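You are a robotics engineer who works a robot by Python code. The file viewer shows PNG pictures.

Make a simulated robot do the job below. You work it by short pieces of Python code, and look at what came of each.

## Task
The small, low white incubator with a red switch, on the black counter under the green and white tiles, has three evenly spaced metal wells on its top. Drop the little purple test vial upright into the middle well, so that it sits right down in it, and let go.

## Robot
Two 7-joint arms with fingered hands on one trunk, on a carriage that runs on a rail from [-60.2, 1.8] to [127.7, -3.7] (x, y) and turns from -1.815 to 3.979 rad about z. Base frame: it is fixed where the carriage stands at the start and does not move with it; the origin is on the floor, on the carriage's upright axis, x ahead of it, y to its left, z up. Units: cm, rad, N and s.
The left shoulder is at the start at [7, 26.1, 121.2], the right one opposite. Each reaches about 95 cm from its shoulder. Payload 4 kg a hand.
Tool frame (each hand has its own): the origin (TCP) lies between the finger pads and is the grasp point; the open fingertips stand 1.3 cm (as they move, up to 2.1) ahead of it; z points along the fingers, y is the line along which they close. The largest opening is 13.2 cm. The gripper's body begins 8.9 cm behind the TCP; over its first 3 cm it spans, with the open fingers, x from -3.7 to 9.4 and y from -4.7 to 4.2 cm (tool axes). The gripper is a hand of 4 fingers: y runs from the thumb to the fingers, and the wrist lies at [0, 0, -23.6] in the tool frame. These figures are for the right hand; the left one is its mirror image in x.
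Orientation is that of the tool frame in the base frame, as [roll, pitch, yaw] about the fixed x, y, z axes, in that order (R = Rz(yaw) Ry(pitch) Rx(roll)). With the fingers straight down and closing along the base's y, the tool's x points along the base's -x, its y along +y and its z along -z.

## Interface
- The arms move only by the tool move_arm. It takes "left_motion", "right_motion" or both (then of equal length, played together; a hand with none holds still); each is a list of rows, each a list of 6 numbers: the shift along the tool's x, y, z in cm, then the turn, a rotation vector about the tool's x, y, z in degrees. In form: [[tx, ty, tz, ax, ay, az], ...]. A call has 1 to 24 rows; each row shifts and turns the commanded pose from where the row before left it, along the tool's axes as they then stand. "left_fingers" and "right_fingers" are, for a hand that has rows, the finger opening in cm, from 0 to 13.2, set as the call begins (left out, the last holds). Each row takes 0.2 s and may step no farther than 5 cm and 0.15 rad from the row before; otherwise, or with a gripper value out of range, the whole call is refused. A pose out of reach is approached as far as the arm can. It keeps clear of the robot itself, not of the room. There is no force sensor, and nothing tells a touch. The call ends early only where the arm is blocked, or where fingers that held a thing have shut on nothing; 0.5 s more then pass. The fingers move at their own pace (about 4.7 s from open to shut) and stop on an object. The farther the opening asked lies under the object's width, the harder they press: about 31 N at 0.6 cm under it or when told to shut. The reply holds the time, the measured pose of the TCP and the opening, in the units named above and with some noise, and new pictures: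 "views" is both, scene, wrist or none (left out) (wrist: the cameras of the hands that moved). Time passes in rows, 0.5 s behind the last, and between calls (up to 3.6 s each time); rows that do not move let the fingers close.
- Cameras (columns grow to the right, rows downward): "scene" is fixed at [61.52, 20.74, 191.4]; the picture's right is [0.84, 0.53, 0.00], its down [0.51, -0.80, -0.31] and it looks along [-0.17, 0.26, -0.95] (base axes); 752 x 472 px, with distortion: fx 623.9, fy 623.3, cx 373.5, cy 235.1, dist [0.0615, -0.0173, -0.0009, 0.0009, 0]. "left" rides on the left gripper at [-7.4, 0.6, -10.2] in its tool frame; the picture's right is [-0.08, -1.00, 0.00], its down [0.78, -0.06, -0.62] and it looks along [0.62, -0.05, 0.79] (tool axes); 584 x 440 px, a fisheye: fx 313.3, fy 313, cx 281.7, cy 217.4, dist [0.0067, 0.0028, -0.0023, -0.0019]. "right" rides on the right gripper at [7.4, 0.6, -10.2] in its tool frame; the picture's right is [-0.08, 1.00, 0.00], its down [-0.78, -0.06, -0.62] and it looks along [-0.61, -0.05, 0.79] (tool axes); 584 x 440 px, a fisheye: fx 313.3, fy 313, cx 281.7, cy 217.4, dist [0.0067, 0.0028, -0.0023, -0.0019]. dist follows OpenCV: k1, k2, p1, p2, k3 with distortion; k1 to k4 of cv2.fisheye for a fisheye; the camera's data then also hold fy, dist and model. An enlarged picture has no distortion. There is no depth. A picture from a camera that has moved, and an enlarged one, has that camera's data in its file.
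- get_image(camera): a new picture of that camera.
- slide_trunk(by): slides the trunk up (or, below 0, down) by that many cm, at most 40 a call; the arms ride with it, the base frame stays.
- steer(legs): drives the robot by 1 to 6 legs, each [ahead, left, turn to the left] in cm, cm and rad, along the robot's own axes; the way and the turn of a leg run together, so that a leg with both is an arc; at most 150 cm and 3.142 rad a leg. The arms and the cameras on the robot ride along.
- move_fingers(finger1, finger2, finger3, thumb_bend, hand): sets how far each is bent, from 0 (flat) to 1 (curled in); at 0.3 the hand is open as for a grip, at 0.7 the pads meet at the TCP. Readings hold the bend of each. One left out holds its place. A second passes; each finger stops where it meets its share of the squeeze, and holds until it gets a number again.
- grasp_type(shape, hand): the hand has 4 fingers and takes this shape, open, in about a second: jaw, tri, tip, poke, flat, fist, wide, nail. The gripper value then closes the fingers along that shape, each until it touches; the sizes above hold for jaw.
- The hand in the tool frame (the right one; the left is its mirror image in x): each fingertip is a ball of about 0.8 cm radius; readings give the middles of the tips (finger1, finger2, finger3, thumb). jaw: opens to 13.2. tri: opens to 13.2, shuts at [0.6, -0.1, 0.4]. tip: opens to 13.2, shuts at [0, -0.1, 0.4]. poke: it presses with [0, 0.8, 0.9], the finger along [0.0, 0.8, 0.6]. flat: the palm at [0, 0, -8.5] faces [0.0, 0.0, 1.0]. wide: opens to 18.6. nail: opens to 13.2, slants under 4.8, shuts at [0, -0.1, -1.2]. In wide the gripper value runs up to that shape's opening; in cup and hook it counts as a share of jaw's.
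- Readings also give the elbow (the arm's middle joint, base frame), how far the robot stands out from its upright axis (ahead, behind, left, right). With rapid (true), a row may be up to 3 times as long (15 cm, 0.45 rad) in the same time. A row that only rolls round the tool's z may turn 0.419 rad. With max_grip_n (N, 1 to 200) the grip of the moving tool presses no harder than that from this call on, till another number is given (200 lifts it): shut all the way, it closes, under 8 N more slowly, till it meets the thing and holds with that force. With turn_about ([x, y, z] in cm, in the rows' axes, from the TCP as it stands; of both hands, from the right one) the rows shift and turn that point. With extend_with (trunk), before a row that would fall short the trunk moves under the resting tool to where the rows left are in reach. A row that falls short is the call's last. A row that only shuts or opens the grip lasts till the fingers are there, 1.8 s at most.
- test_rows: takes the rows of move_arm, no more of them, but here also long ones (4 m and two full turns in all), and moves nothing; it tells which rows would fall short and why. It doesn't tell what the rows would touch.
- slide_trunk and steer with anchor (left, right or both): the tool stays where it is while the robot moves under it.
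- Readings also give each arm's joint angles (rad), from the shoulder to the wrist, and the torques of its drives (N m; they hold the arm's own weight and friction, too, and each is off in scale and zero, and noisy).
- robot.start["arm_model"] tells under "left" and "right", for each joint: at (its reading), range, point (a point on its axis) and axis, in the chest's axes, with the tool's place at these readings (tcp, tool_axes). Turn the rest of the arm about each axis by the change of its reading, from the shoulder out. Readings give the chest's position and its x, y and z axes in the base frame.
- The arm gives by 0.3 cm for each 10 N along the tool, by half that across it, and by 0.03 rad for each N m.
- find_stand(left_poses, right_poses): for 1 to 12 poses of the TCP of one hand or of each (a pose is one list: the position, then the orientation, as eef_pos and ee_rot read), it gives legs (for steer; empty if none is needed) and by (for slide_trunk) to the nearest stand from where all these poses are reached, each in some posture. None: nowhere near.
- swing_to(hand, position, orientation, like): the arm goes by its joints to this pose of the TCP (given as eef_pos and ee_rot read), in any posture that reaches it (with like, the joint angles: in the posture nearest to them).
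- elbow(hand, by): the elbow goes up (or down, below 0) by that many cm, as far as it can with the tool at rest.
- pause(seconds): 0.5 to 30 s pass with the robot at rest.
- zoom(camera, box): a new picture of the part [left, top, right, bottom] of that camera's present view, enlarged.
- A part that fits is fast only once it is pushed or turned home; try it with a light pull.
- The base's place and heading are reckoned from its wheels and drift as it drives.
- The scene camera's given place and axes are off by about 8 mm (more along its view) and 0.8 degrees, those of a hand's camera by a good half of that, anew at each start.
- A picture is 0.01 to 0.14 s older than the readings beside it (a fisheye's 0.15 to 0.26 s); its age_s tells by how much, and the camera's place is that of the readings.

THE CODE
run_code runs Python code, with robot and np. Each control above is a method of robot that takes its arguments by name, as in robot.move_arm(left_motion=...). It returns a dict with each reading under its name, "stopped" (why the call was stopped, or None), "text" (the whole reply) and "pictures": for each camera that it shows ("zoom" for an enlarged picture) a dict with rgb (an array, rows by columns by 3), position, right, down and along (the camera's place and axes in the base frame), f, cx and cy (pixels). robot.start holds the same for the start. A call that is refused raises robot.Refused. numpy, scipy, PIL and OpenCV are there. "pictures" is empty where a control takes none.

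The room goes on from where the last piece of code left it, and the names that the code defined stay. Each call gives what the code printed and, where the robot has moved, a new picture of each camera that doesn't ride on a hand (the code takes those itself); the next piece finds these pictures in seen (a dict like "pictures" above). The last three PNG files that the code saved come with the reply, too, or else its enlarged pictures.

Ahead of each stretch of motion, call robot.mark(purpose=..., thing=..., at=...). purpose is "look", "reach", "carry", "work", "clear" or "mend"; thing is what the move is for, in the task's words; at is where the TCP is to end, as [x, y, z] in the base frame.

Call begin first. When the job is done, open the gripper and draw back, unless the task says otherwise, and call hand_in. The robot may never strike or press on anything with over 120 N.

Request:
begin()

```text
The code runs in /workdir/runs/start0.
time_s: 0.0
left_eef_pos: [20.6, 26.5, 118.26]
left_ee_rot: [3.141, 0.0, -3.14]
left_opening: 13.21
left_shape: jaw
left_bend: [0.3, 0.3, 0.3, 0.3]
left_fingertips: [[-2.24, 7.35, 0.5], [0.0, 7.4, 0.48], [2.32, 7.47, 0.54], [0.03, -7.65, 0.45]]
left_joint angles: [0.124, 2.11, 0.565, 2.503, -0.716, 1.494, -0.543]
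left_joint torques: [3.37, 10.16, 4.74, -6.12, 0.96, -0.05, -0.03]
left_elbow: [7.37, 57.44, 141.96]
right_eef_pos: [32.9, 5.63, 98.73]
right_ee_rot: [-3.141, 0.0, -3.141]
right_opening: 13.21
right_shape: jaw
right_bend: [0.3, 0.3, 0.3, 0.3]
right_fingertips: [[2.32, 7.37, 0.49], [0.05, 7.41, 0.57], [-2.27, 7.42, 0.5], [-0.12, -7.49, 0.41]]
right_joint angles: [1.452, 0.059, -1.429, 1.888, -1.644, 1.733, -2.897]
right_joint torques: [25.02, -1.73, 9.34, 0.81, 1.09, -0.01, 0.07]
right_elbow: [44.04, -25.5, 117.04]
trunk travel left (down, up): [-69.0, 25.0]
robot x, y, heading: [-0.12, -0.05, 0.001]
stands out: [149.0, 81.6, 65.0, 32.7]
chest position: [0.06, 0.11, 121.27]
chest axes: [[1.0, 0.0, 0.0], [0.0, 1.0, 0.0], [0.0, 0.0, 1.0]]
at 0 s; pictures: scene
```

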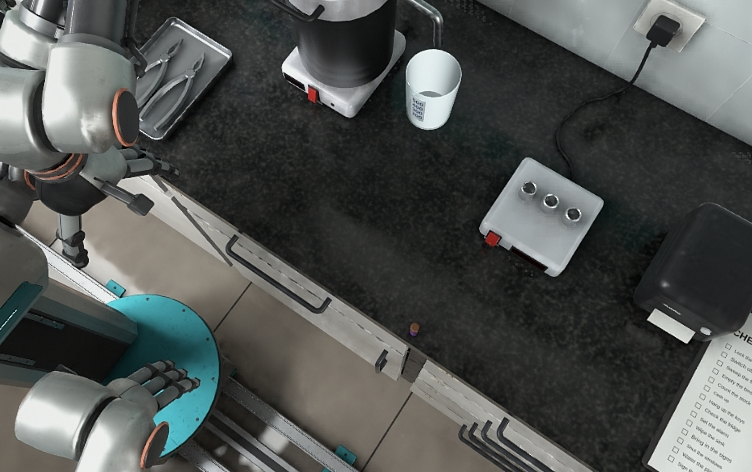

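```python
from PIL import Image
print(robot.start.keys())
print(robot.start['arm_model'])
p=robot.start['pictures']['scene']
print({k:v for k,v in p.items() if k!='rgb'})
z1=robot.zoom(camera='scene',box=[374,300,454,360])
z2=robot.zoom(camera='scene',box=[465,145,625,285])
for n,z in (('z1',z1),('z2',z2)):
    q=z['pictures']['zoom']; print({k:v for k,v in q.items() if k!='rgb'}, q['rgb'].shape)
    Image.fromarray(q['rgb']).save(n+'.png')
```

```text
dict_keys(['stopped', 'text', 'time_s', 'left_eef_pos', 'left_ee_rot', 'left_opening', 'left_shape', 'left_bend', 'left_fingertips', 'left_joint angles', 'left_joint torques', 'left_elbow', 'right_eef_pos', 'right_ee_rot', 'right_opening', 'right_shape', 'right_bend', 'right_fingertips', 'right_joint angles', 'right_joint torques', 'right_elbow', 'trunk travel left (down, up)', 'robot x, y, heading', 'stands out', 'chest position', 'chest axes', 'pictures', 'arm_model'])
{'left': {'at': [0.12322, 2.1094, 0.56479, 2.50367, -0.71524, 1.4933, -0.5428], 'range': [[-1.15192, 2.96706], [-0.40143, 2.56563], [-2.56563, 2.56563], [0.03491, 2.51327], [-2.86234, 2.86234], [-2.00713, 2.00713], [-3.00197, 3.00197]], 'point': [[7.0, 18.79, 0.0], [7.0, 26.1, 0.0], [6.3, 35.7, 5.69], [7.1, 57.23, 20.72], [14.41, 49.12, 22.28], [20.47, 26.6, 20.58], [20.48, 26.59, 15.08]], 'axis': [[0.0, -1.0, 0.0], [0.9924, 0.0, 0.1229], [0.063, -0.8584, -0.509], [0.6202, 0.4333, -0.6539], [-0.5163, 0.8531, 0.0755], [0.8555, 0.5178, 0.0001], [-0.001, 0.0015, 1.0]], 'slides': [False, False, False, False, False, False, False], 'tcp': [20.5, 26.56, -3.05], 'tool_axes': [[-1.0, -0.0015, -0.001], [-0.0015, 1.0, -0.0015], [0.001, -0.0015, -1.0]]}, 'right': {'at': [1.45142, 0.05882, -1.43012, 1.88792, -1.6434, 1.73398, -2.89707], 'range': [[-1.15192, 2.96706],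 [-0.40143, 2.56563], [-2.56563, 2.56563], [0.03491, 2.51327], [-2.86234, 2.86234], [-2.00713, 2.00713], [-3.00197, 3.00197]], 'point': [[7.0, -18.79, 0.0], [7.0, -26.1, 0.0], [18.08, -26.76, -1.33], [44.16, -25.2, -4.01], [44.67, -14.28, -2.52], [33.03, 5.66, 1.14], [33.03, 5.66, -4.36]], 'axis': [[0.0, -1.0, 0.0], [-0.119, 0.0, -0.9929], [0.9912, -0.0588, -0.1188], [0.1097, -0.1399, 0.9841], [-0.2383, 0.9575, 0.1627], [-0.9704, -0.2416, 0.0], [-0.0001, 0.0002, -1.0]], 'slides': [False, False, False, False, False, False, False], 'tcp': [33.03, 5.67, -22.5], 'tool_axes': [[-1.0, 0.0005, 0.0001], [0.0005, 1.0, 0.0002], [-0.0001, 0.0002, -1.0]]}}
{'position': array([ 61.52,  20.74, 191.4 ]), 'right': array([0.845 , 0.5347, 0.    ]), 'down': array([ 0.508 , -0.8029, -0.3119]), 'along': array([-0.1668,  0.2636, -0.9501]), 'f': 623.9, 'cx': 373.5, 'cy': 235.1, 'fy': 623.3, 'dist': array([ 0.0615, -0.0173, -0.0009,  0.0009,  0.    ]), 'model': 'radial', 'age_s': 0.083}
{'position': array([ 61.52,  20.74, 191.4 ]), 'right': array([0.845 , 0.5347, 0.    ]), 'down': array([ 0.508 , -0.8029, -0.3119]), 'along': array([-0.1668,  0.2636, -0.9501]), 'f': 4910.5, 'cx': 57.8, 'cy': -510.6, 'age_s': 0.083} (472, 752, 3)
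{'position': array([ 61.52,  20.74, 191.4 ]), 'right': array([0.845 , 0.5347, 0.    ]), 'down': array([ 0.508 , -0.8029, -0.3119]), 'along': array([-0.1668,  0.2636, -0.9501]), 'f': 2104.9, 'cx': -197.7, 'cy': 303.2, 'age_s': 0.083} (472, 752, 3)
at 0 s; pictures: z1.png, z2.png
```

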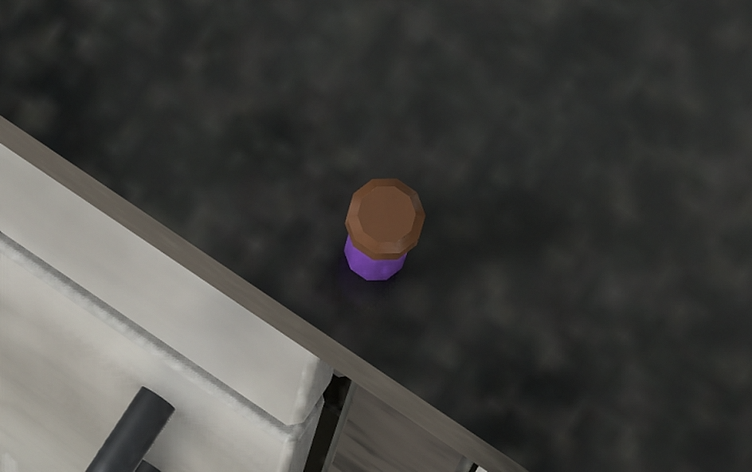

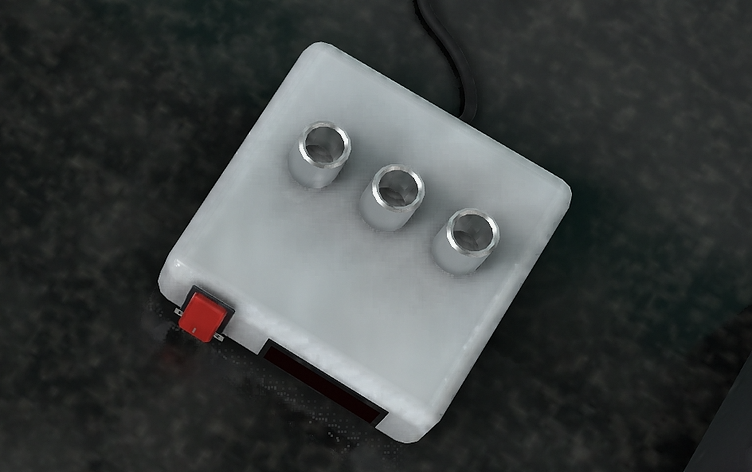

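```python
import cv2
from scipy.spatial.transform import Rotation as Rot
def ray(p,u,v):
    if 'dist' in p and p.get('dist') is not None:
        K=np.array([[p['f'],0,p['cx']],[0,p.get('fy',p['f']),p['cy']],[0,0,1.]])
        pt=np.array([[[u,v]]],float)
        if p['model']=='radial': x,y=cv2.undistortPoints(pt,K,np.array(p['dist']))[0,0]
        else: x,y=cv2.fisheye.undistortPoints(pt,K,np.array(p['dist']))[0,0]
    else:
        x=(u-p['cx'])/p['f'];y=(v-p['cy'])/p['f']
    d=x*np.array(p['right'])+y*np.array(p['down'])+np.array(p['along'])
    return np.array(p['position'],float),d/np.linalg.norm(d)
def atz(p,u,v,z):
    o,d=ray(p,u,v);return o+d*(z-o[2])/d[2]
def proj(p,X):
    X=np.array(X,float)-p['position']
    c=np.array([X@p['right'],X@p['down'],X@p['along']])
    if 'dist' in p and p.get('dist') is not None:
        K=np.array([[p['f'],0,p['cx']],[0,p.get('fy',p['f']),p['cy']],[0,0,1.]])
        if p['model']=='radial': return cv2.projectPoints(c[None,None],np.zeros(3),np.zeros(3),K,np.array(p['dist']))[0][0,0]
        return cv2.fisheye.projectPoints(c[None,None],np.zeros(3),np.zeros(3),K,np.array(p['dist']))[0][0,0]
    return np.array([p['cx']+p['f']*c[0]/c[2],p['cy']+p['f']*c[1]/c[2]])
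S0=robot.start['pictures']['scene'];Z1=z1['pictures']['zoom'];Z2=z2['pictures']['zoom']
for z in (75,80,85,90,95):
    print(z,atz(Z1,375,252,z),atz(Z1,386,215,z),atz(Z2,398,186,z),atz(Z2,386,207,z))
L0=robot.get_image(camera='left')['pictures']['left'];R0=robot.get_image(camera='right')['pictures']['right']
Image.fromarray(L0['rgb']).save('l.png');Image.fromarray(R0['rgb']).save('r.png')
for q in (L0,R0): print({k:v for k,v in q.items() if k!='rgb'})
Image.fromarray(S0['rgb']).resize((1504,944),Image.LANCZOS).save('s.png')
```

```text
75 [57.63542865 40.95906562 75.        ] [57.40018803 41.85360566 75.        ] [67.01783348 78.09911824 75.        ] [67.03075264 76.53292922 75.        ]
80 [57.80229168 40.09054905 80.        ] [57.5771559  40.94666383 80.        ] [66.78167225 75.63523859 80.        ] [66.79403646 74.13632573 80.        ]
85 [57.96915471 39.22203249 85.        ] [57.75412377 40.03972201 85.        ] [66.54551102 73.17135894 85.        ] [66.55732028 71.73972224 85.        ]
90 [58.13601774 38.35351592 90.        ] [57.93109163 39.13278018 90.        ] [66.30934979 70.70747929 90.        ] [66.32060411 69.34311875 90.        ]
95 [58.30288077 37.48499936 95.        ] [58.1080595  38.22583836 95.        ] [66.07318856 68.24359964 95.        ] [66.08388793 66.94651526 95.        ]
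{'position': array([ 27.87,  27.09, 128.3 ]), 'right': array([ 0.0786, -0.9969,  0.0023]), 'down': array([-0.786 , -0.0605,  0.6153]), 'along': array([-0.6132, -0.0502, -0.7883]), 'f': 313.3, 'cx': 281.7, 'cy': 217.4, 'fy': 313.0, 'dist': array([ 0.0067,  0.0028, -0.0023, -0.0019]), 'model': 'fisheye', 'age_s': 0.202}
{'position': array([ 25.59,   6.29, 108.87]), 'right': array([7.80e-02, 9.97e-01, 1.00e-04]), 'down': array([ 0.7853, -0.0615,  0.6161]), 'along': array([ 0.6142, -0.048 , -0.7877]), 'f': 313.3, 'cx': 281.7, 'cy': 217.4, 'fy': 313.0, 'dist': array([ 0.0067,  0.0028, -0.0023, -0.0019]), 'model': 'fisheye', 'age_s': 0.234}
at 0 s; pictures: l.png, r.png, s.png
```

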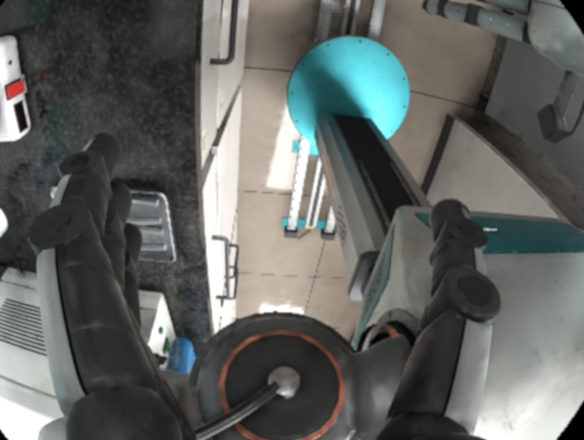

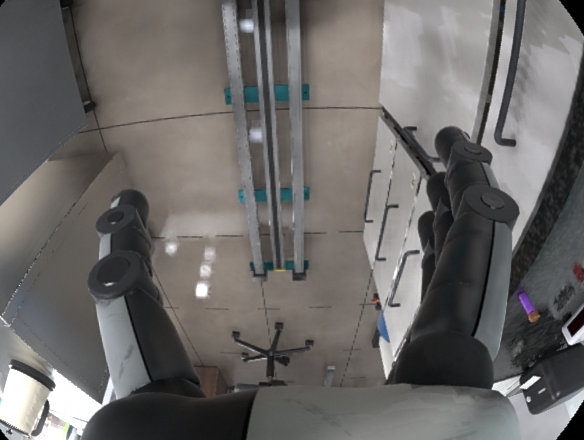

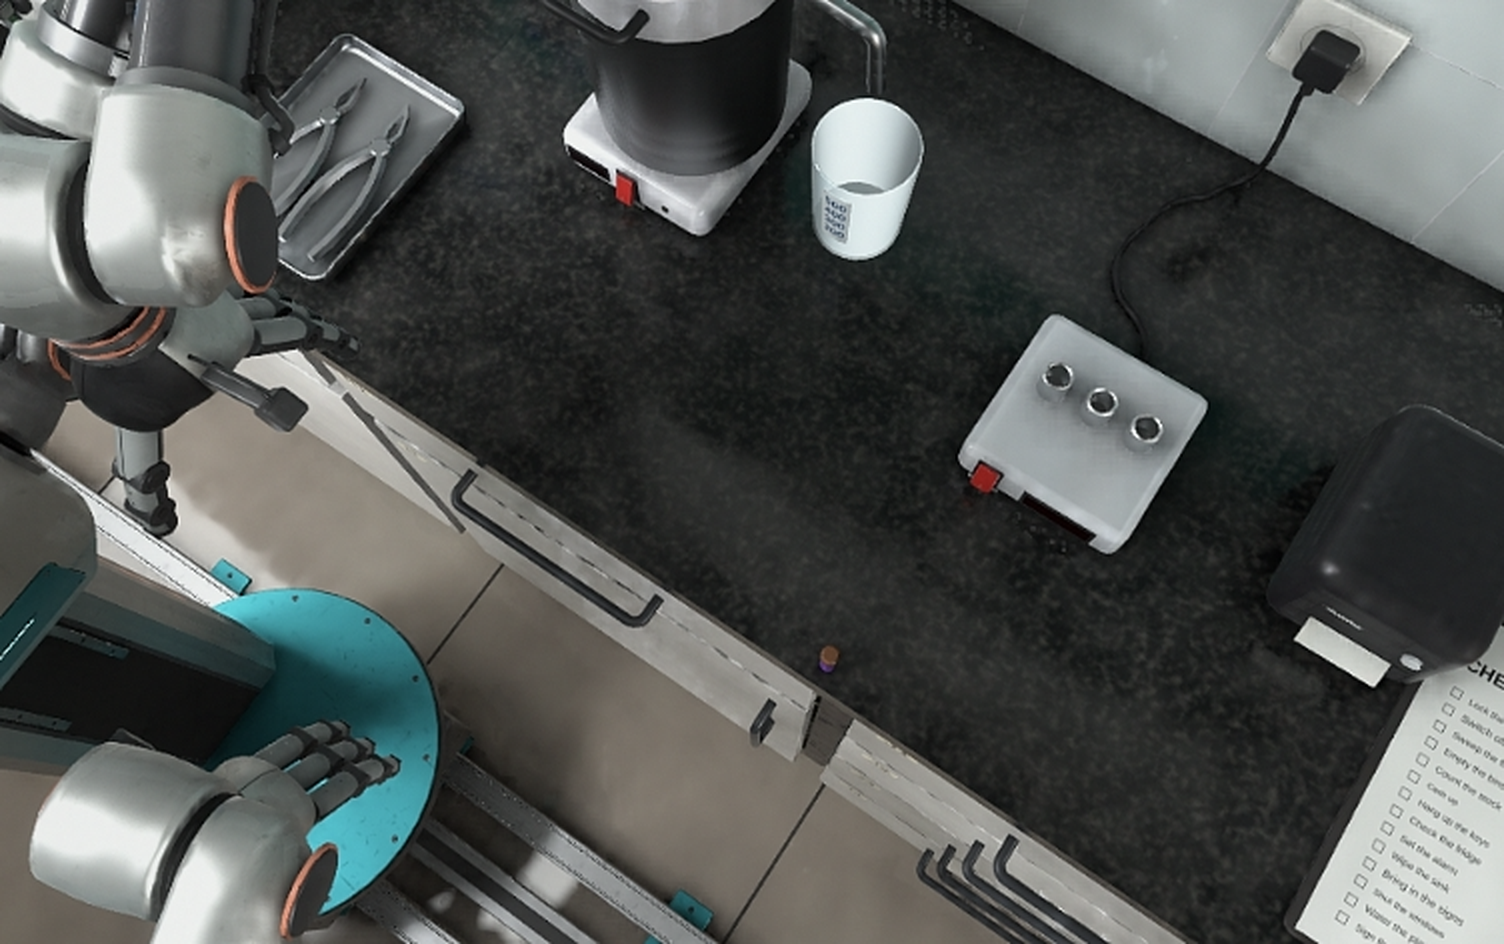

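```python
Z3=robot.zoom(camera='right',box=[498,276,558,336])['pictures']['zoom']
Image.fromarray(Z3['rgb']).save('z3.png');print({k:v for k,v in Z3.items() if k!='rgb'},Z3['rgb'].shape)
Z4=robot.zoom(camera='right',box=[484,250,584,400])['pictures']['zoom']
Image.fromarray(Z4['rgb']).save('z4.png');print({k:v for k,v in Z4.items() if k!='rgb'})
Z5=robot.zoom(camera='left',box=[0,30,100,150])['pictures']['zoom']
Image.fromarray(Z5['rgb']).save('z5.png');print({k:v for k,v in Z5.items() if k!='rgb'})
```

```text
{'position': array([ 25.59,   6.29, 108.87]), 'right': array([7.80e-02, 9.97e-01, 1.00e-04]), 'down': array([ 0.7853, -0.0615,  0.6161]), 'along': array([ 0.6142, -0.048 , -0.7877]), 'f': 1260.5, 'cx': -1051.6, 'cy': -202.1, 'age_s': 0.234} (584, 584, 3)
{'position': array([ 25.59,   6.29, 108.87]), 'right': array([7.80e-02, 9.97e-01, 1.00e-04]), 'down': array([ 0.7853, -0.0615,  0.6161]), 'along': array([ 0.6142, -0.048 , -0.7877]), 'f': 288.7, 'cx': -35.3, 'cy': -35.3, 'age_s': 0.234}
{'position': array([ 27.87,  27.09, 128.3 ]), 'right': array([ 0.0786, -0.9969,  0.0023]), 'down': array([-0.786 , -0.0605,  0.6153]), 'along': array([-0.6132, -0.0502, -0.7883]), 'f': 667.3, 'cx': 1027.4, 'cy': 716.3, 'age_s': 0.202}
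at 0 s; pictures: z3.png, z4.png, z5.png
```

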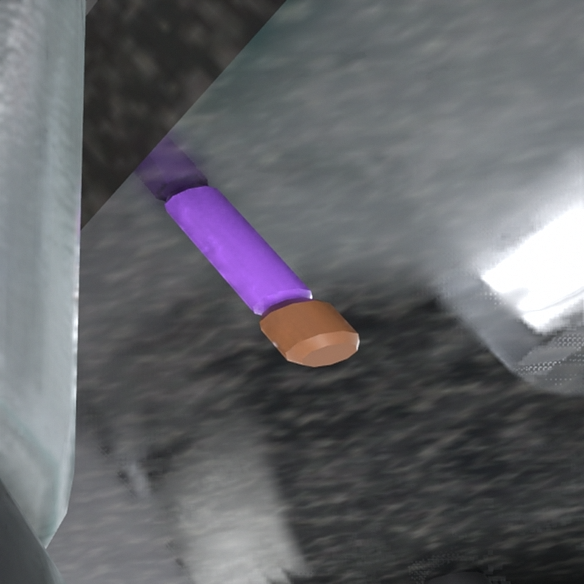

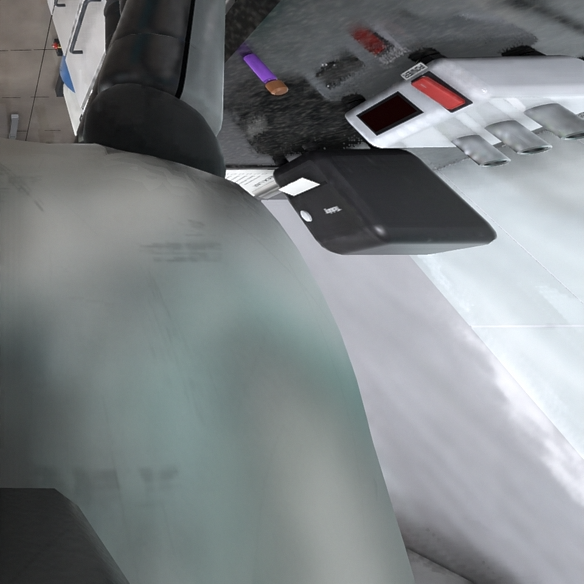

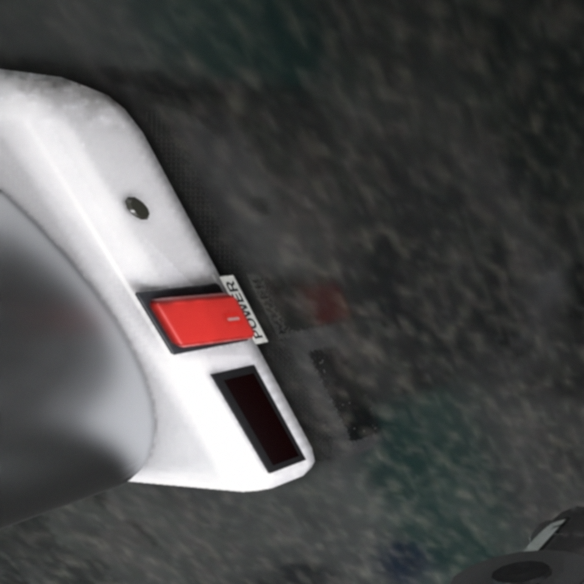

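```python
def tri(*obs):
    A=np.zeros((3,3));b=np.zeros(3);rs=[]
    for p,u,v in obs:
        o,d=ray(p,u,v);M=np.eye(3)-np.outer(d,d);A+=M;b+=M@o;rs.append((o,M))
    X=np.linalg.solve(A,b)
    return X,[round(float(np.linalg.norm(M@(X-o))),2) for o,M in rs]
print('cap top',tri((Z1,386,214),(Z3,328,355)))
print('foot',tri((Z1,375,251),(Z3,186,197)))
Z6=robot.zoom(camera='right',box=[548,290,584,360])['pictures']['zoom']
Image.fromarray(Z6['rgb']).save('z6.png')
print('switch',tri((Z2,202,316),(Z4,440,93)))
print('well right',tri((Z2,473,231),(Z4,494,163)))
print('well mid',tri((Z2,398,186),(Z4,536,150)))
print('switch2',tri((S0,313,95),(Z5,200,320)))
```

```text
cap top (array([58.22470571, 38.40522383, 92.75234481]), [0.32, 0.32])
foot (array([58.27039225, 38.43700969, 88.17726425]), [0.32, 0.32])
switch (array([61.40156775, 58.16060499, 91.97959266]), [0.29, 0.29])
well right (array([70.4591401 , 67.14978963, 96.27123814]), [0.45, 0.45])
well mid (array([66.31446692, 67.31289113, 96.32655527]), [0.4, 0.4])
switch2 (array([20.49788748, 64.95030545, 92.28987723]), [0.24, 0.24])
at 0 s; pictures: z6.png
```

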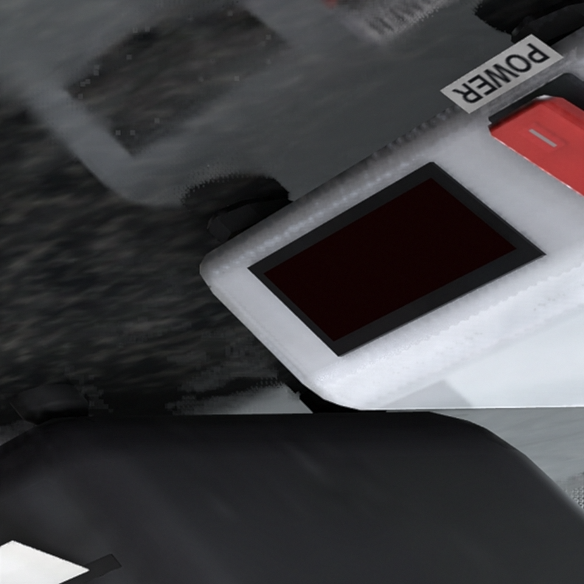

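```python
def Rdown(az):  # tool z down, tool x at azimuth az (deg)
    a=np.radians(az);x=np.array([np.cos(a),np.sin(a),0]);z=np.array([0,0,-1.]);return np.c_[x,np.cross(z,x),z]
def rpy(R): return Rot.from_matrix(R).as_euler('xyz').tolist()
Rg=Rdown(120)
poses=[[58.2,38.4,103]+rpy(Rg),[58.2,38.4,92.5]+rpy(Rg),[66.3,67.3,105]+rpy(Rg),[66.3,67.3,98]+rpy(Rg),[68,70,110]+rpy(Rg)]
r=robot.find_stand(left_poses=poses);print(r['text'])
g=robot.get_image(camera='left');print(g.keys());print(g['text'])
P=np.array([robot.get_image(camera='left')['pictures']['left']['position'] for i in range(6)]);print(P)
Z7=robot.zoom(camera='scene',box=[220,0,480,150])['pictures']['zoom'];Image.fromarray(Z7['rgb']).save('z7.png')
Z8=robot.zoom(camera='scene',box=[30,120,210,280])['pictures']['zoom'];Image.fromarray(Z8['rgb']).save('z8.png')
Z9=robot.zoom(camera='scene',box=[510,175,590,230])['pictures']['zoom'];Image.fromarray(Z9['rgb']).save('z9.png')
```

```text
legs: [[28.88, -0.85, 0.0]]
by: 0.0
dict_keys(['stopped', 'text', 'taken', 'pictures'])
taken
[[ 27.87  27.09 128.3 ]
 [ 27.87  27.09 128.3 ]
 [ 27.87  27.09 128.3 ]
 [ 27.87  27.09 128.3 ]
 [ 27.87  27.09 128.3 ]
 [ 27.87  27.09 128.3 ]]
at 0 s; pictures: scene, z7.png, z8.png, z9.png
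```

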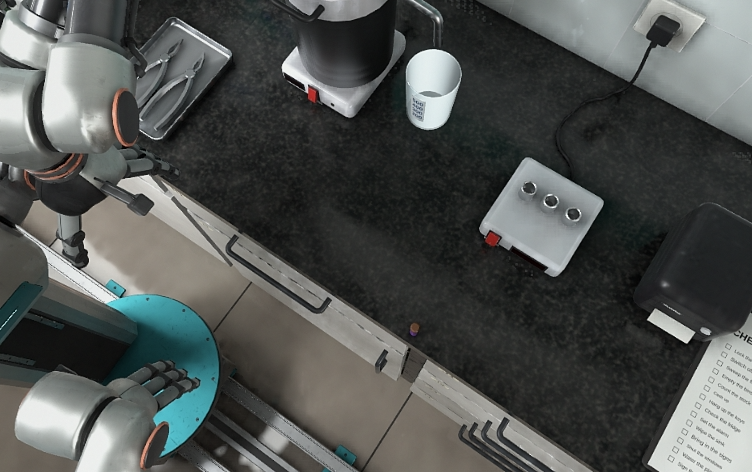

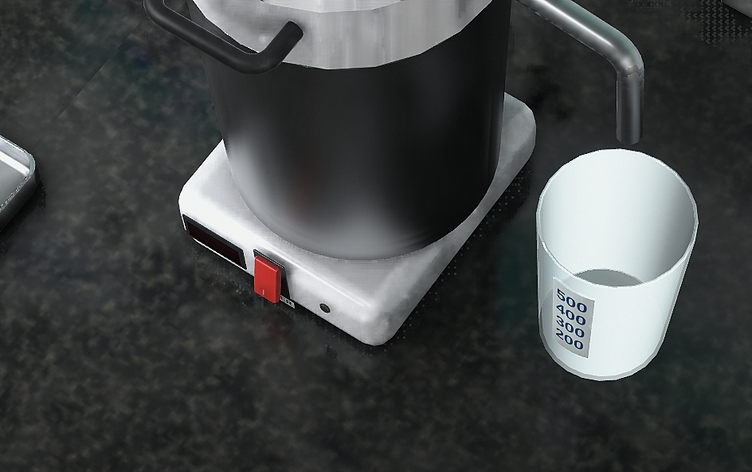

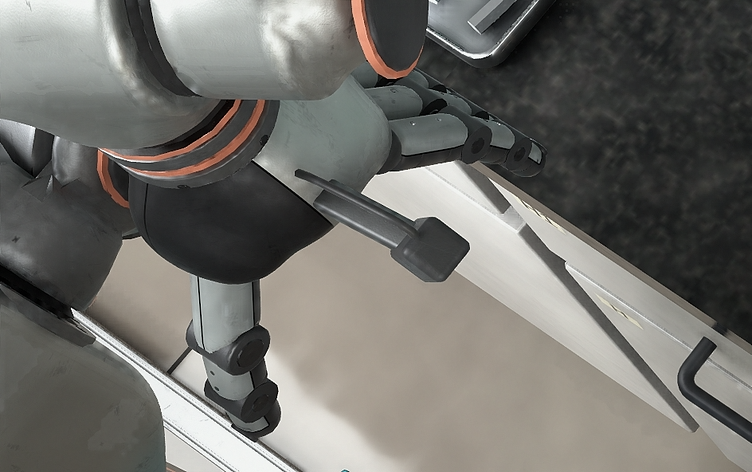

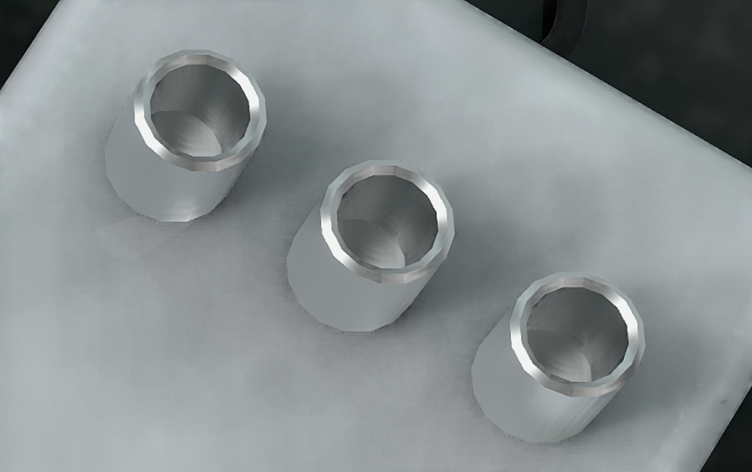

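```python
def pose(r,h='left'): return np.array(r[h+'_eef_pos'],float),Rot.from_euler('xyz',r[h+'_ee_rot']).as_matrix()
def rows_from(p0,R0,ps,Rs):
    out=[]
    for p,R in zip(ps,Rs):
        out.append([float(x) for x in np.r_[R0.T@(np.array(p)-p0),np.degrees(Rot.from_matrix(R0.T@R).as_rotvec())]]);p0,R0=np.array(p,float),R
    return out
p0,R00=pose(robot.start)
for d in (16,20,24):
    off=np.array([d,-0.0293*d,0])
    ps=[np.array(q)-off for q in ([56,37,106],[58.2,38.4,100],[58.2,38.4,92.5],[58.2,38.4,103],[64,60,105],[66.3,67.3,104],[66.3,67.3,98],[66.3,67.3,110])]
    t=robot.test_rows(left_motion=rows_from(p0,R00,ps,[Rg]*len(ps)));print(d,t['text'])
a=atz(Z7,370,258,94);print(a)
for z in (108,112,116,120):print(atz(Z7,355,69,z))
print(np.linalg.norm(atz(Z9,337,221,96.3)-atz(Z9,439,221,96.3)),np.linalg.norm(atz(Z9,320,221,96.3)-atz(Z9,455,221,96.3)))
print(atz(Z9,388,221,96.3),[atz(Z9,354,270,z) for z in (94,93.7,93.4)])
print(atz(Z9,200,110,96.3),atz(Z9,578,334,96.3))
print(np.linalg.norm(atz(Z1,346,217,92.5)-atz(Z1,425,217,92.5)),np.linalg.norm(atz(Z1,344,251,88.3)-atz(Z1,407,251,88.3)))
```

```text
16 every row is in reach
left fingertips at the last pose, as now bent (base frame): [[57.8, 69.5, 109.4], [56.6, 71.5, 109.4], [55.5, 73.5, 109.3], [43.6, 64.0, 109.5]]
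20 every row is in reach
left fingertips at the last pose, as now bent (base frame): [[53.8, 69.6, 109.4], [52.6, 71.6, 109.4], [51.5, 73.6, 109.3], [39.6, 64.1, 109.5]]
24 every row is in reach
left fingertips at the last pose, as now bent (base frame): [[49.8, 69.8, 109.4], [48.6, 71.7, 109.3], [47.5, 73.7, 109.3], [35.6, 64.2, 109.4]]
[25.83418756 68.67204032 94.        ]
[ 23.85656888  71.20517971 108.        ]
[ 25.66296845  68.7847874  112.        ]
[ 27.46936803  66.36439508 116.        ]
[ 29.2757676   63.94400277 120.        ]
1.9395732219955306 2.5670822055823104
[66.08457129 67.53449024 96.3       ] [array([66.10620146, 67.40331868, 94.        ]), array([66.12032734, 67.54704553, 93.7       ]), array([66.13445321, 67.69077239, 93.4       ])]
[61.99468033 67.64236821 96.3       ] [70.16825737 67.41218392 96.3       ]
1.5969290759988917 1.3247109246244304
at 0 s; pictures: scene
```

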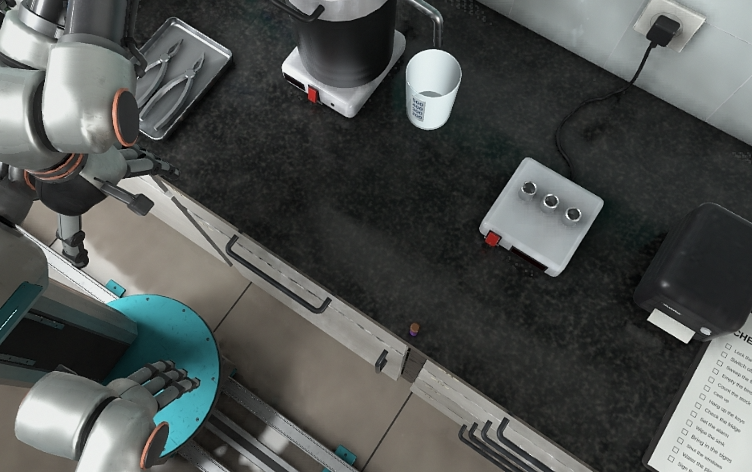

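```python
from scipy.spatial.transform import Slerp
def ease(n): 
    t=np.arange(1,n+1)/n;return t*t*(3-2*t)
def bez(P,s):
    P=[np.array(p,float) for p in P]
    while len(P)>1:P=[(1-s)*a+s*b for a,b in zip(P[:-1],P[1:])]
    return P[0]
def path(p0,R0,ctrl,R1,n):
    sl=Slerp([0,1],Rot.from_matrix([R0,R1]));ss=ease(n)
    return rows_from(p0,R0,[bez([p0]+list(ctrl),s) for s in ss],[sl(min(s,1)).as_matrix() for s in ss])
robot.mark(purpose='reach',thing='purple test vial',at=[58.2,38.4,100.5])
r=robot.steer(legs=[[20,-0.59,0]]);print(r['text'])
if not r['stopped']:
    r=robot.grasp_type(shape='tip',hand='left')
    p0,R0_=pose(r)
    rows=path(p0,R0_,[[56,37,113],[58.2,38.4,100.5]],Rg,14)
    print(np.abs(np.array(rows)).max(0))
    r=robot.move_arm(left_motion=rows,left_fingers=5.0,views='both');print(r['text'])
    A=robot.get_image(camera='left')['pictures']['left'];rA=r
    Image.fromarray(A['rgb']).resize((1168,880),Image.LANCZOS).save('a.png')
```

```text
time_s: 2.2
left_eef_pos: [40.67, 25.88, 118.15]
left_ee_rot: [3.141, 0.0, -3.141]
left_opening: 13.21
left_shape: jaw
left_bend: [0.3, 0.3, 0.3, 0.3]
left_fingertips: [[-2.24, 7.35, 0.5], [0.0, 7.4, 0.48], [2.32, 7.47, 0.54], [0.03, -7.65, 0.45]]
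left_joint angles: [0.124, 2.11, 0.565, 2.503, -0.716, 1.494, -0.543]
left_joint torques: [3.18, 10.89, 5.06, -6.08, 0.85, -0.13, 0.03]
left_elbow: [27.77, 56.59, 141.86]
right_eef_pos: [53.15, 4.93, 98.81]
right_ee_rot: [-3.141, 0.0, 3.14]
right_opening: 13.21
right_shape: jaw
right_bend: [0.3, 0.3, 0.3, 0.3]
right_fingertips: [[2.32, 7.37, 0.49], [0.05, 7.41, 0.57], [-2.27, 7.42, 0.5], [-0.12, -7.49, 0.41]]
right_joint angles: [1.452, 0.059, -1.429, 1.888, -1.644, 1.735, -2.897]
right_joint torques: [24.71, -1.69, 9.11, 0.72, 0.96, -0.07, 0.08]
right_elbow: [64.28, -25.87, 117.19]
trunk travel left (down, up): [-69.0, 25.0]
robot x, y, heading: [20.45, -0.44, -0.001]
stands out: [128.8, 101.8, 65.0, 32.8]
chest position: [20.15, -0.72, 121.19]
chest axes: [[1.0, -0.0018, 0.0007], [0.0018, 1.0, 0.0004], [-0.0007, -0.0004, 1.0]]
[1.91972040e+00 2.17393945e+00 2.03609886e+00 3.27665041e-03
 1.89306983e-03 6.38845291e+00]
time_s: 6.2
left_eef_pos: [58.28, 38.21, 100.63]
left_ee_rot: [3.141, 0.0, 2.093]
left_opening: 4.94
left_shape: tip
left_bend: [0.02, 0.55, 0.02, 0.55]
left_fingertips: [[-2.34, 9.96, -1.02], [-0.01, 3.29, 0.47], [2.34, 10.03, -1.04], [0.02, -3.47, 0.3]]
left_joint angles: [-0.426, 1.861, 0.358, 2.14, -1.391, 1.361, -1.955]
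left_joint torques: [9.24, 12.87, 8.73, -1.25, 0.96, -0.1, -0.03]
left_elbow: [34.99, 60.91, 130.49]
right_eef_pos: [53.24, 4.99, 98.77]
right_ee_rot: [-3.141, 0.0, 3.14]
right_opening: 13.21
right_shape: jaw
right_bend: [0.3, 0.3, 0.3, 0.3]
right_fingertips: [[2.32, 7.37, 0.49], [0.05, 7.41, 0.57], [-2.27, 7.42, 0.5], [-0.12, -7.49, 0.41]]
right_joint angles: [1.452, 0.059, -1.429, 1.888, -1.644, 1.735, -2.897]
right_joint torques: [24.37, -1.37, 9.14, 0.92, 1.09, -0.02, 0.07]
right_elbow: [64.28, -25.87, 117.19]
left joints allow a turn about the tool's z of: [1.047, -5.411]
trunk travel left (down, up): [-69.0, 25.0]
robot x, y, heading: [20.47, -0.44, -0.001]
stands out: [128.8, 101.8, 69.6, 32.7]
chest position: [20.22, -0.74, 121.2]
chest axes: [[1.0, -0.0017, -0.0001], [0.0017, 1.0, -0.0001], [0.0001, 0.0001, 1.0]]
at 6 s; pictures: scene, a.png
```

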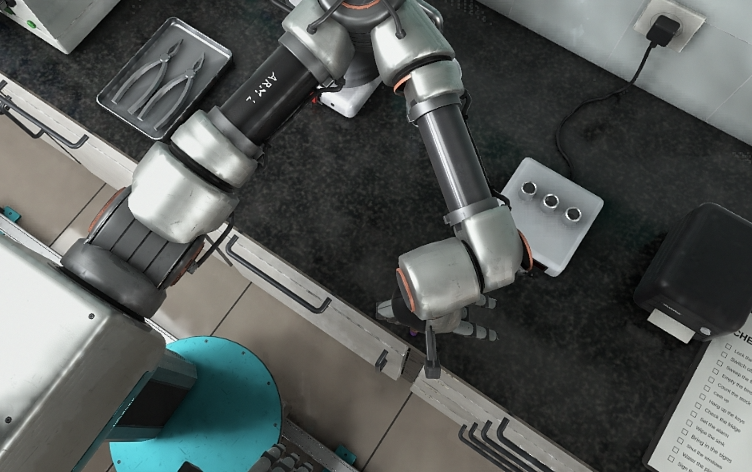

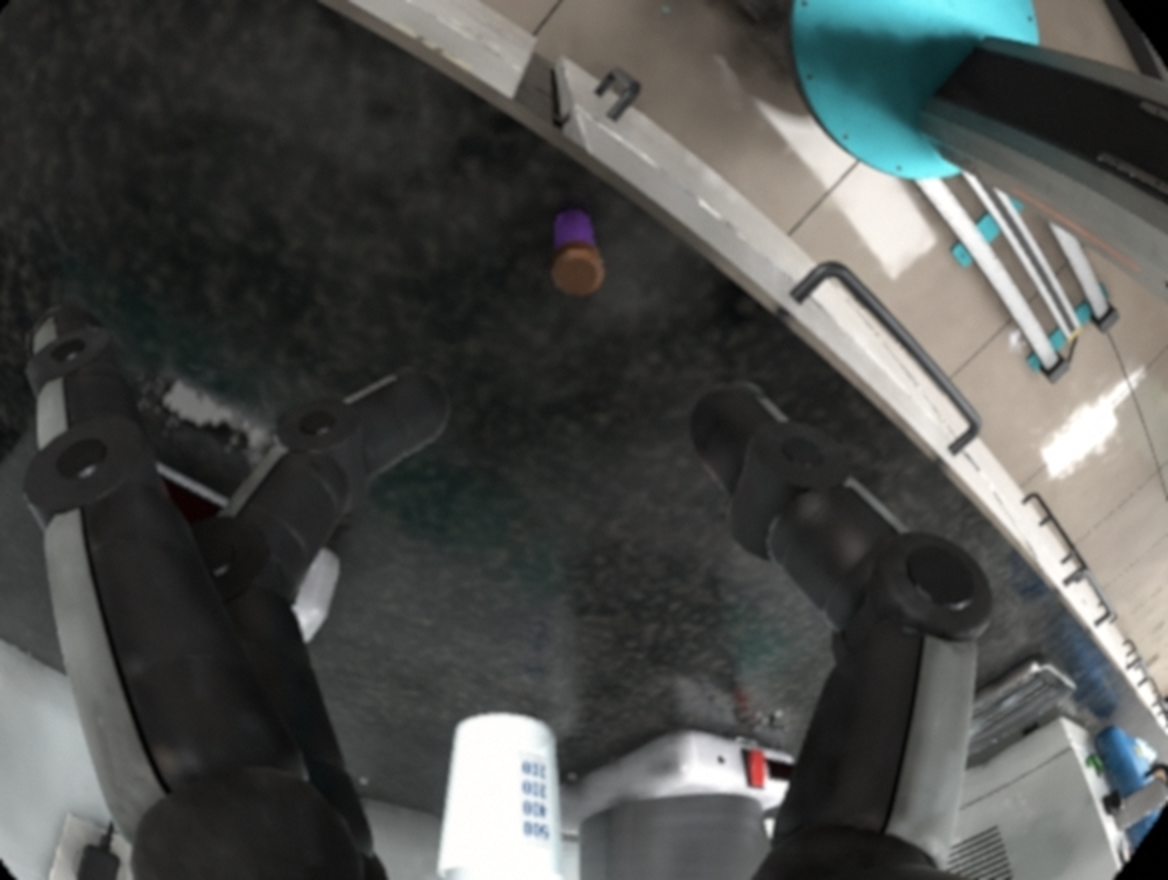

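```python
def zoom(cam,box,name=None,gamma=1.0):
    q=robot.zoom(camera=cam,box=[float(b) for b in box])['pictures']['zoom']
    if name: Image.fromarray((255*(q['rgb']/255.)**gamma).astype('uint8')).save(name+'.png')
    return q
def circ(c,r,n=60,R=np.eye(3)): 
    t=np.linspace(0,2*np.pi,n,endpoint=False);return np.array(c)+r*(np.outer(np.cos(t),R[:,0])+np.outer(np.sin(t),R[:,1]))
def sph(q,c,r):
    d=c-q['position'];D=np.linalg.norm(d);d/=D;a=np.cross(d,[1,0,0]);a/=np.linalg.norm(a);b=np.cross(d,a)
    return circ(c-d*r*r/D,r*np.sqrt(1-r*r/D/D),60,np.c_[a,b,d])
def over(q,sets,name,gamma=0.6):
    im=np.ascontiguousarray((255*(q['rgb']/255.)**gamma).astype('uint8'))
    cols=[(0,255,0),(255,0,0),(0,200,255),(255,255,0),(255,0,255)]
    for i,s in enumerate(sets):
        for X in s:
            u,v=proj(q,X);cv2.circle(im,(int(round(u)),int(round(v))),1,cols[i%5],-1)
    Image.fromarray(im).save(name+'.png')
A1=zoom('left',[252,90,326,164],'a1')
A2=zoom('left',[160,165,240,245]);A3=zoom('left',[330,172,410,252])
pA,RA=pose(rA);tips=[pA+RA@np.array(rA['left_fingertips'][i]) for i in (1,3)]
over(A2,[sph(A2,tips[0],0.8)],'a2',0.5);over(A3,[sph(A3,tips[1],0.9)],'a3',0.5)
print({k:v for k,v in A1.items() if k!='rgb'})
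print(RA.T@(A1['position']-pA),RA.T@A1['right'],RA.T@A1['down'],RA.T@A1['along'])
```

```text
{'position': array([ 62.49,  32.11, 110.77]), 'right': array([-0.8249, -0.5651,  0.0013]), 'down': array([-0.4438,  0.6493,  0.6177]), 'along': array([-0.3499,  0.5091, -0.7865]), 'f': 2178.6, 'cx': 237.3, 'cy': 951.7, 'age_s': 0.211}
[ -7.38691634   0.61228244 -10.13963891] [-0.07833171 -0.9968251  -0.00189077] [ 0.78412625 -0.06041998 -0.61773592] [ 0.61577531 -0.04979752  0.78647063]
at 6 s; pictures: a1.png, a2.png, a3.png
```

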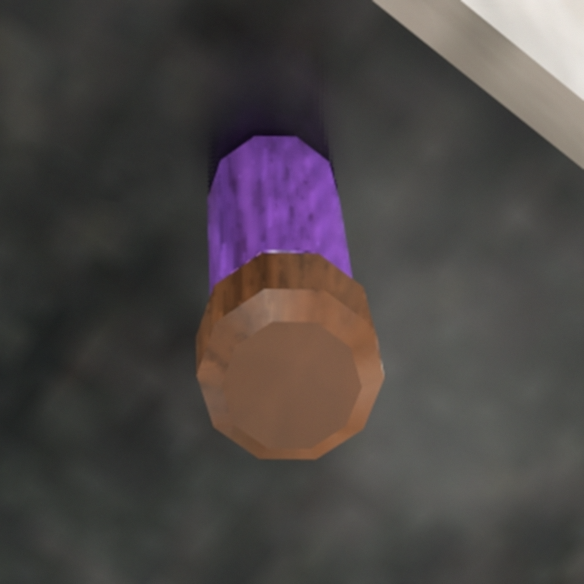

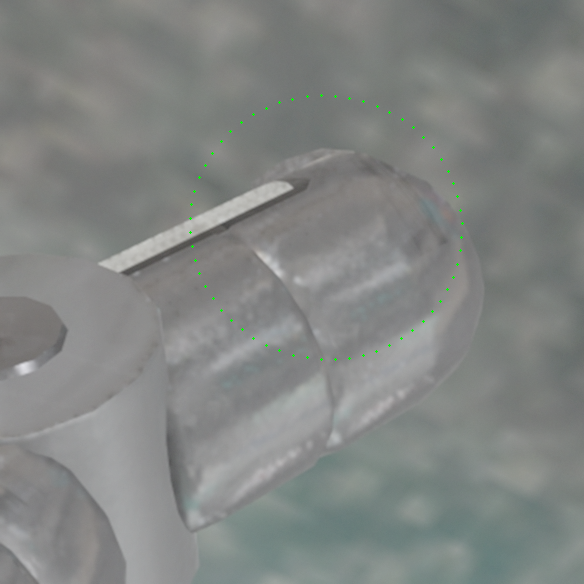

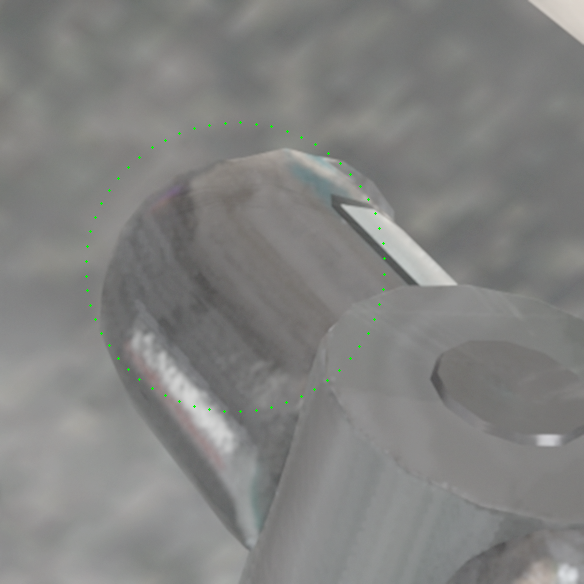

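```python
SA=zoom('scene',[370,280,510,385])
tipsA=[pA+RA@np.array(t) for t in rA['left_fingertips']]
over(SA,[sph(SA,t,0.8)[::2] for t in tipsA]+[[A1['position']]],'sa',0.6)
A4=zoom('left',[0,135,80,215]);over(A4,[sph(A4,tipsA[0],0.8)],'a4',0.5)
pS,RS=pose(robot.start)
L0b=dict(L0);L0b['rgb']=cv2.resize(L0['rgb'],None,fx=3,fy=3,interpolation=cv2.INTER_CUBIC);L0b['f']*=3;L0b['fy']*=3;L0b['cx']=L0['cx']*3+1;L0b['cy']=L0['cy']*3+1
over(L0b,[sph(L0b,pS+RS@np.array(t),rr) for t,rr in zip(robot.start['left_fingertips'],(.8,.8,.8,.9))],'l0',0.5)
print(tri((A1,290,387),(Z1,386,214),(Z3,328,355)),tri((A1,290,387),(Z3,328,355)))
print(tri((A1,272,198),(Z1,375,251),(Z3,186,197)))
for z in (92,92.5,93): print(atz(A1,290,387,z),np.linalg.norm(atz(A1,196,374,z-.2)-atz(A1,384,374,z-.2)),atz(A1,272,198,z-4.5))
```

```text
(array([57.98471246, 38.27583225, 92.93003885]), [0.29, 0.34, 0.41]) (array([57.88798894, 37.99841762, 93.00837533]), [0.28, 0.28])
(array([58.05225312, 38.30949687, 88.35031629]), [0.26, 0.34, 0.39])
[57.43709711 38.59675796 92.        ] 1.722560799849677 [57.61571562 38.51905575 87.5       ]
[57.57169761 38.42396206 92.5       ] 1.6771585647455756 [57.72044885 38.38134506 88.        ]
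[57.70629811 38.25116616 93.        ] 1.6317563296414699 [57.82518207 38.24363436 88.5       ]
at 6 s; pictures: sa.png, a4.png, l0.png
```

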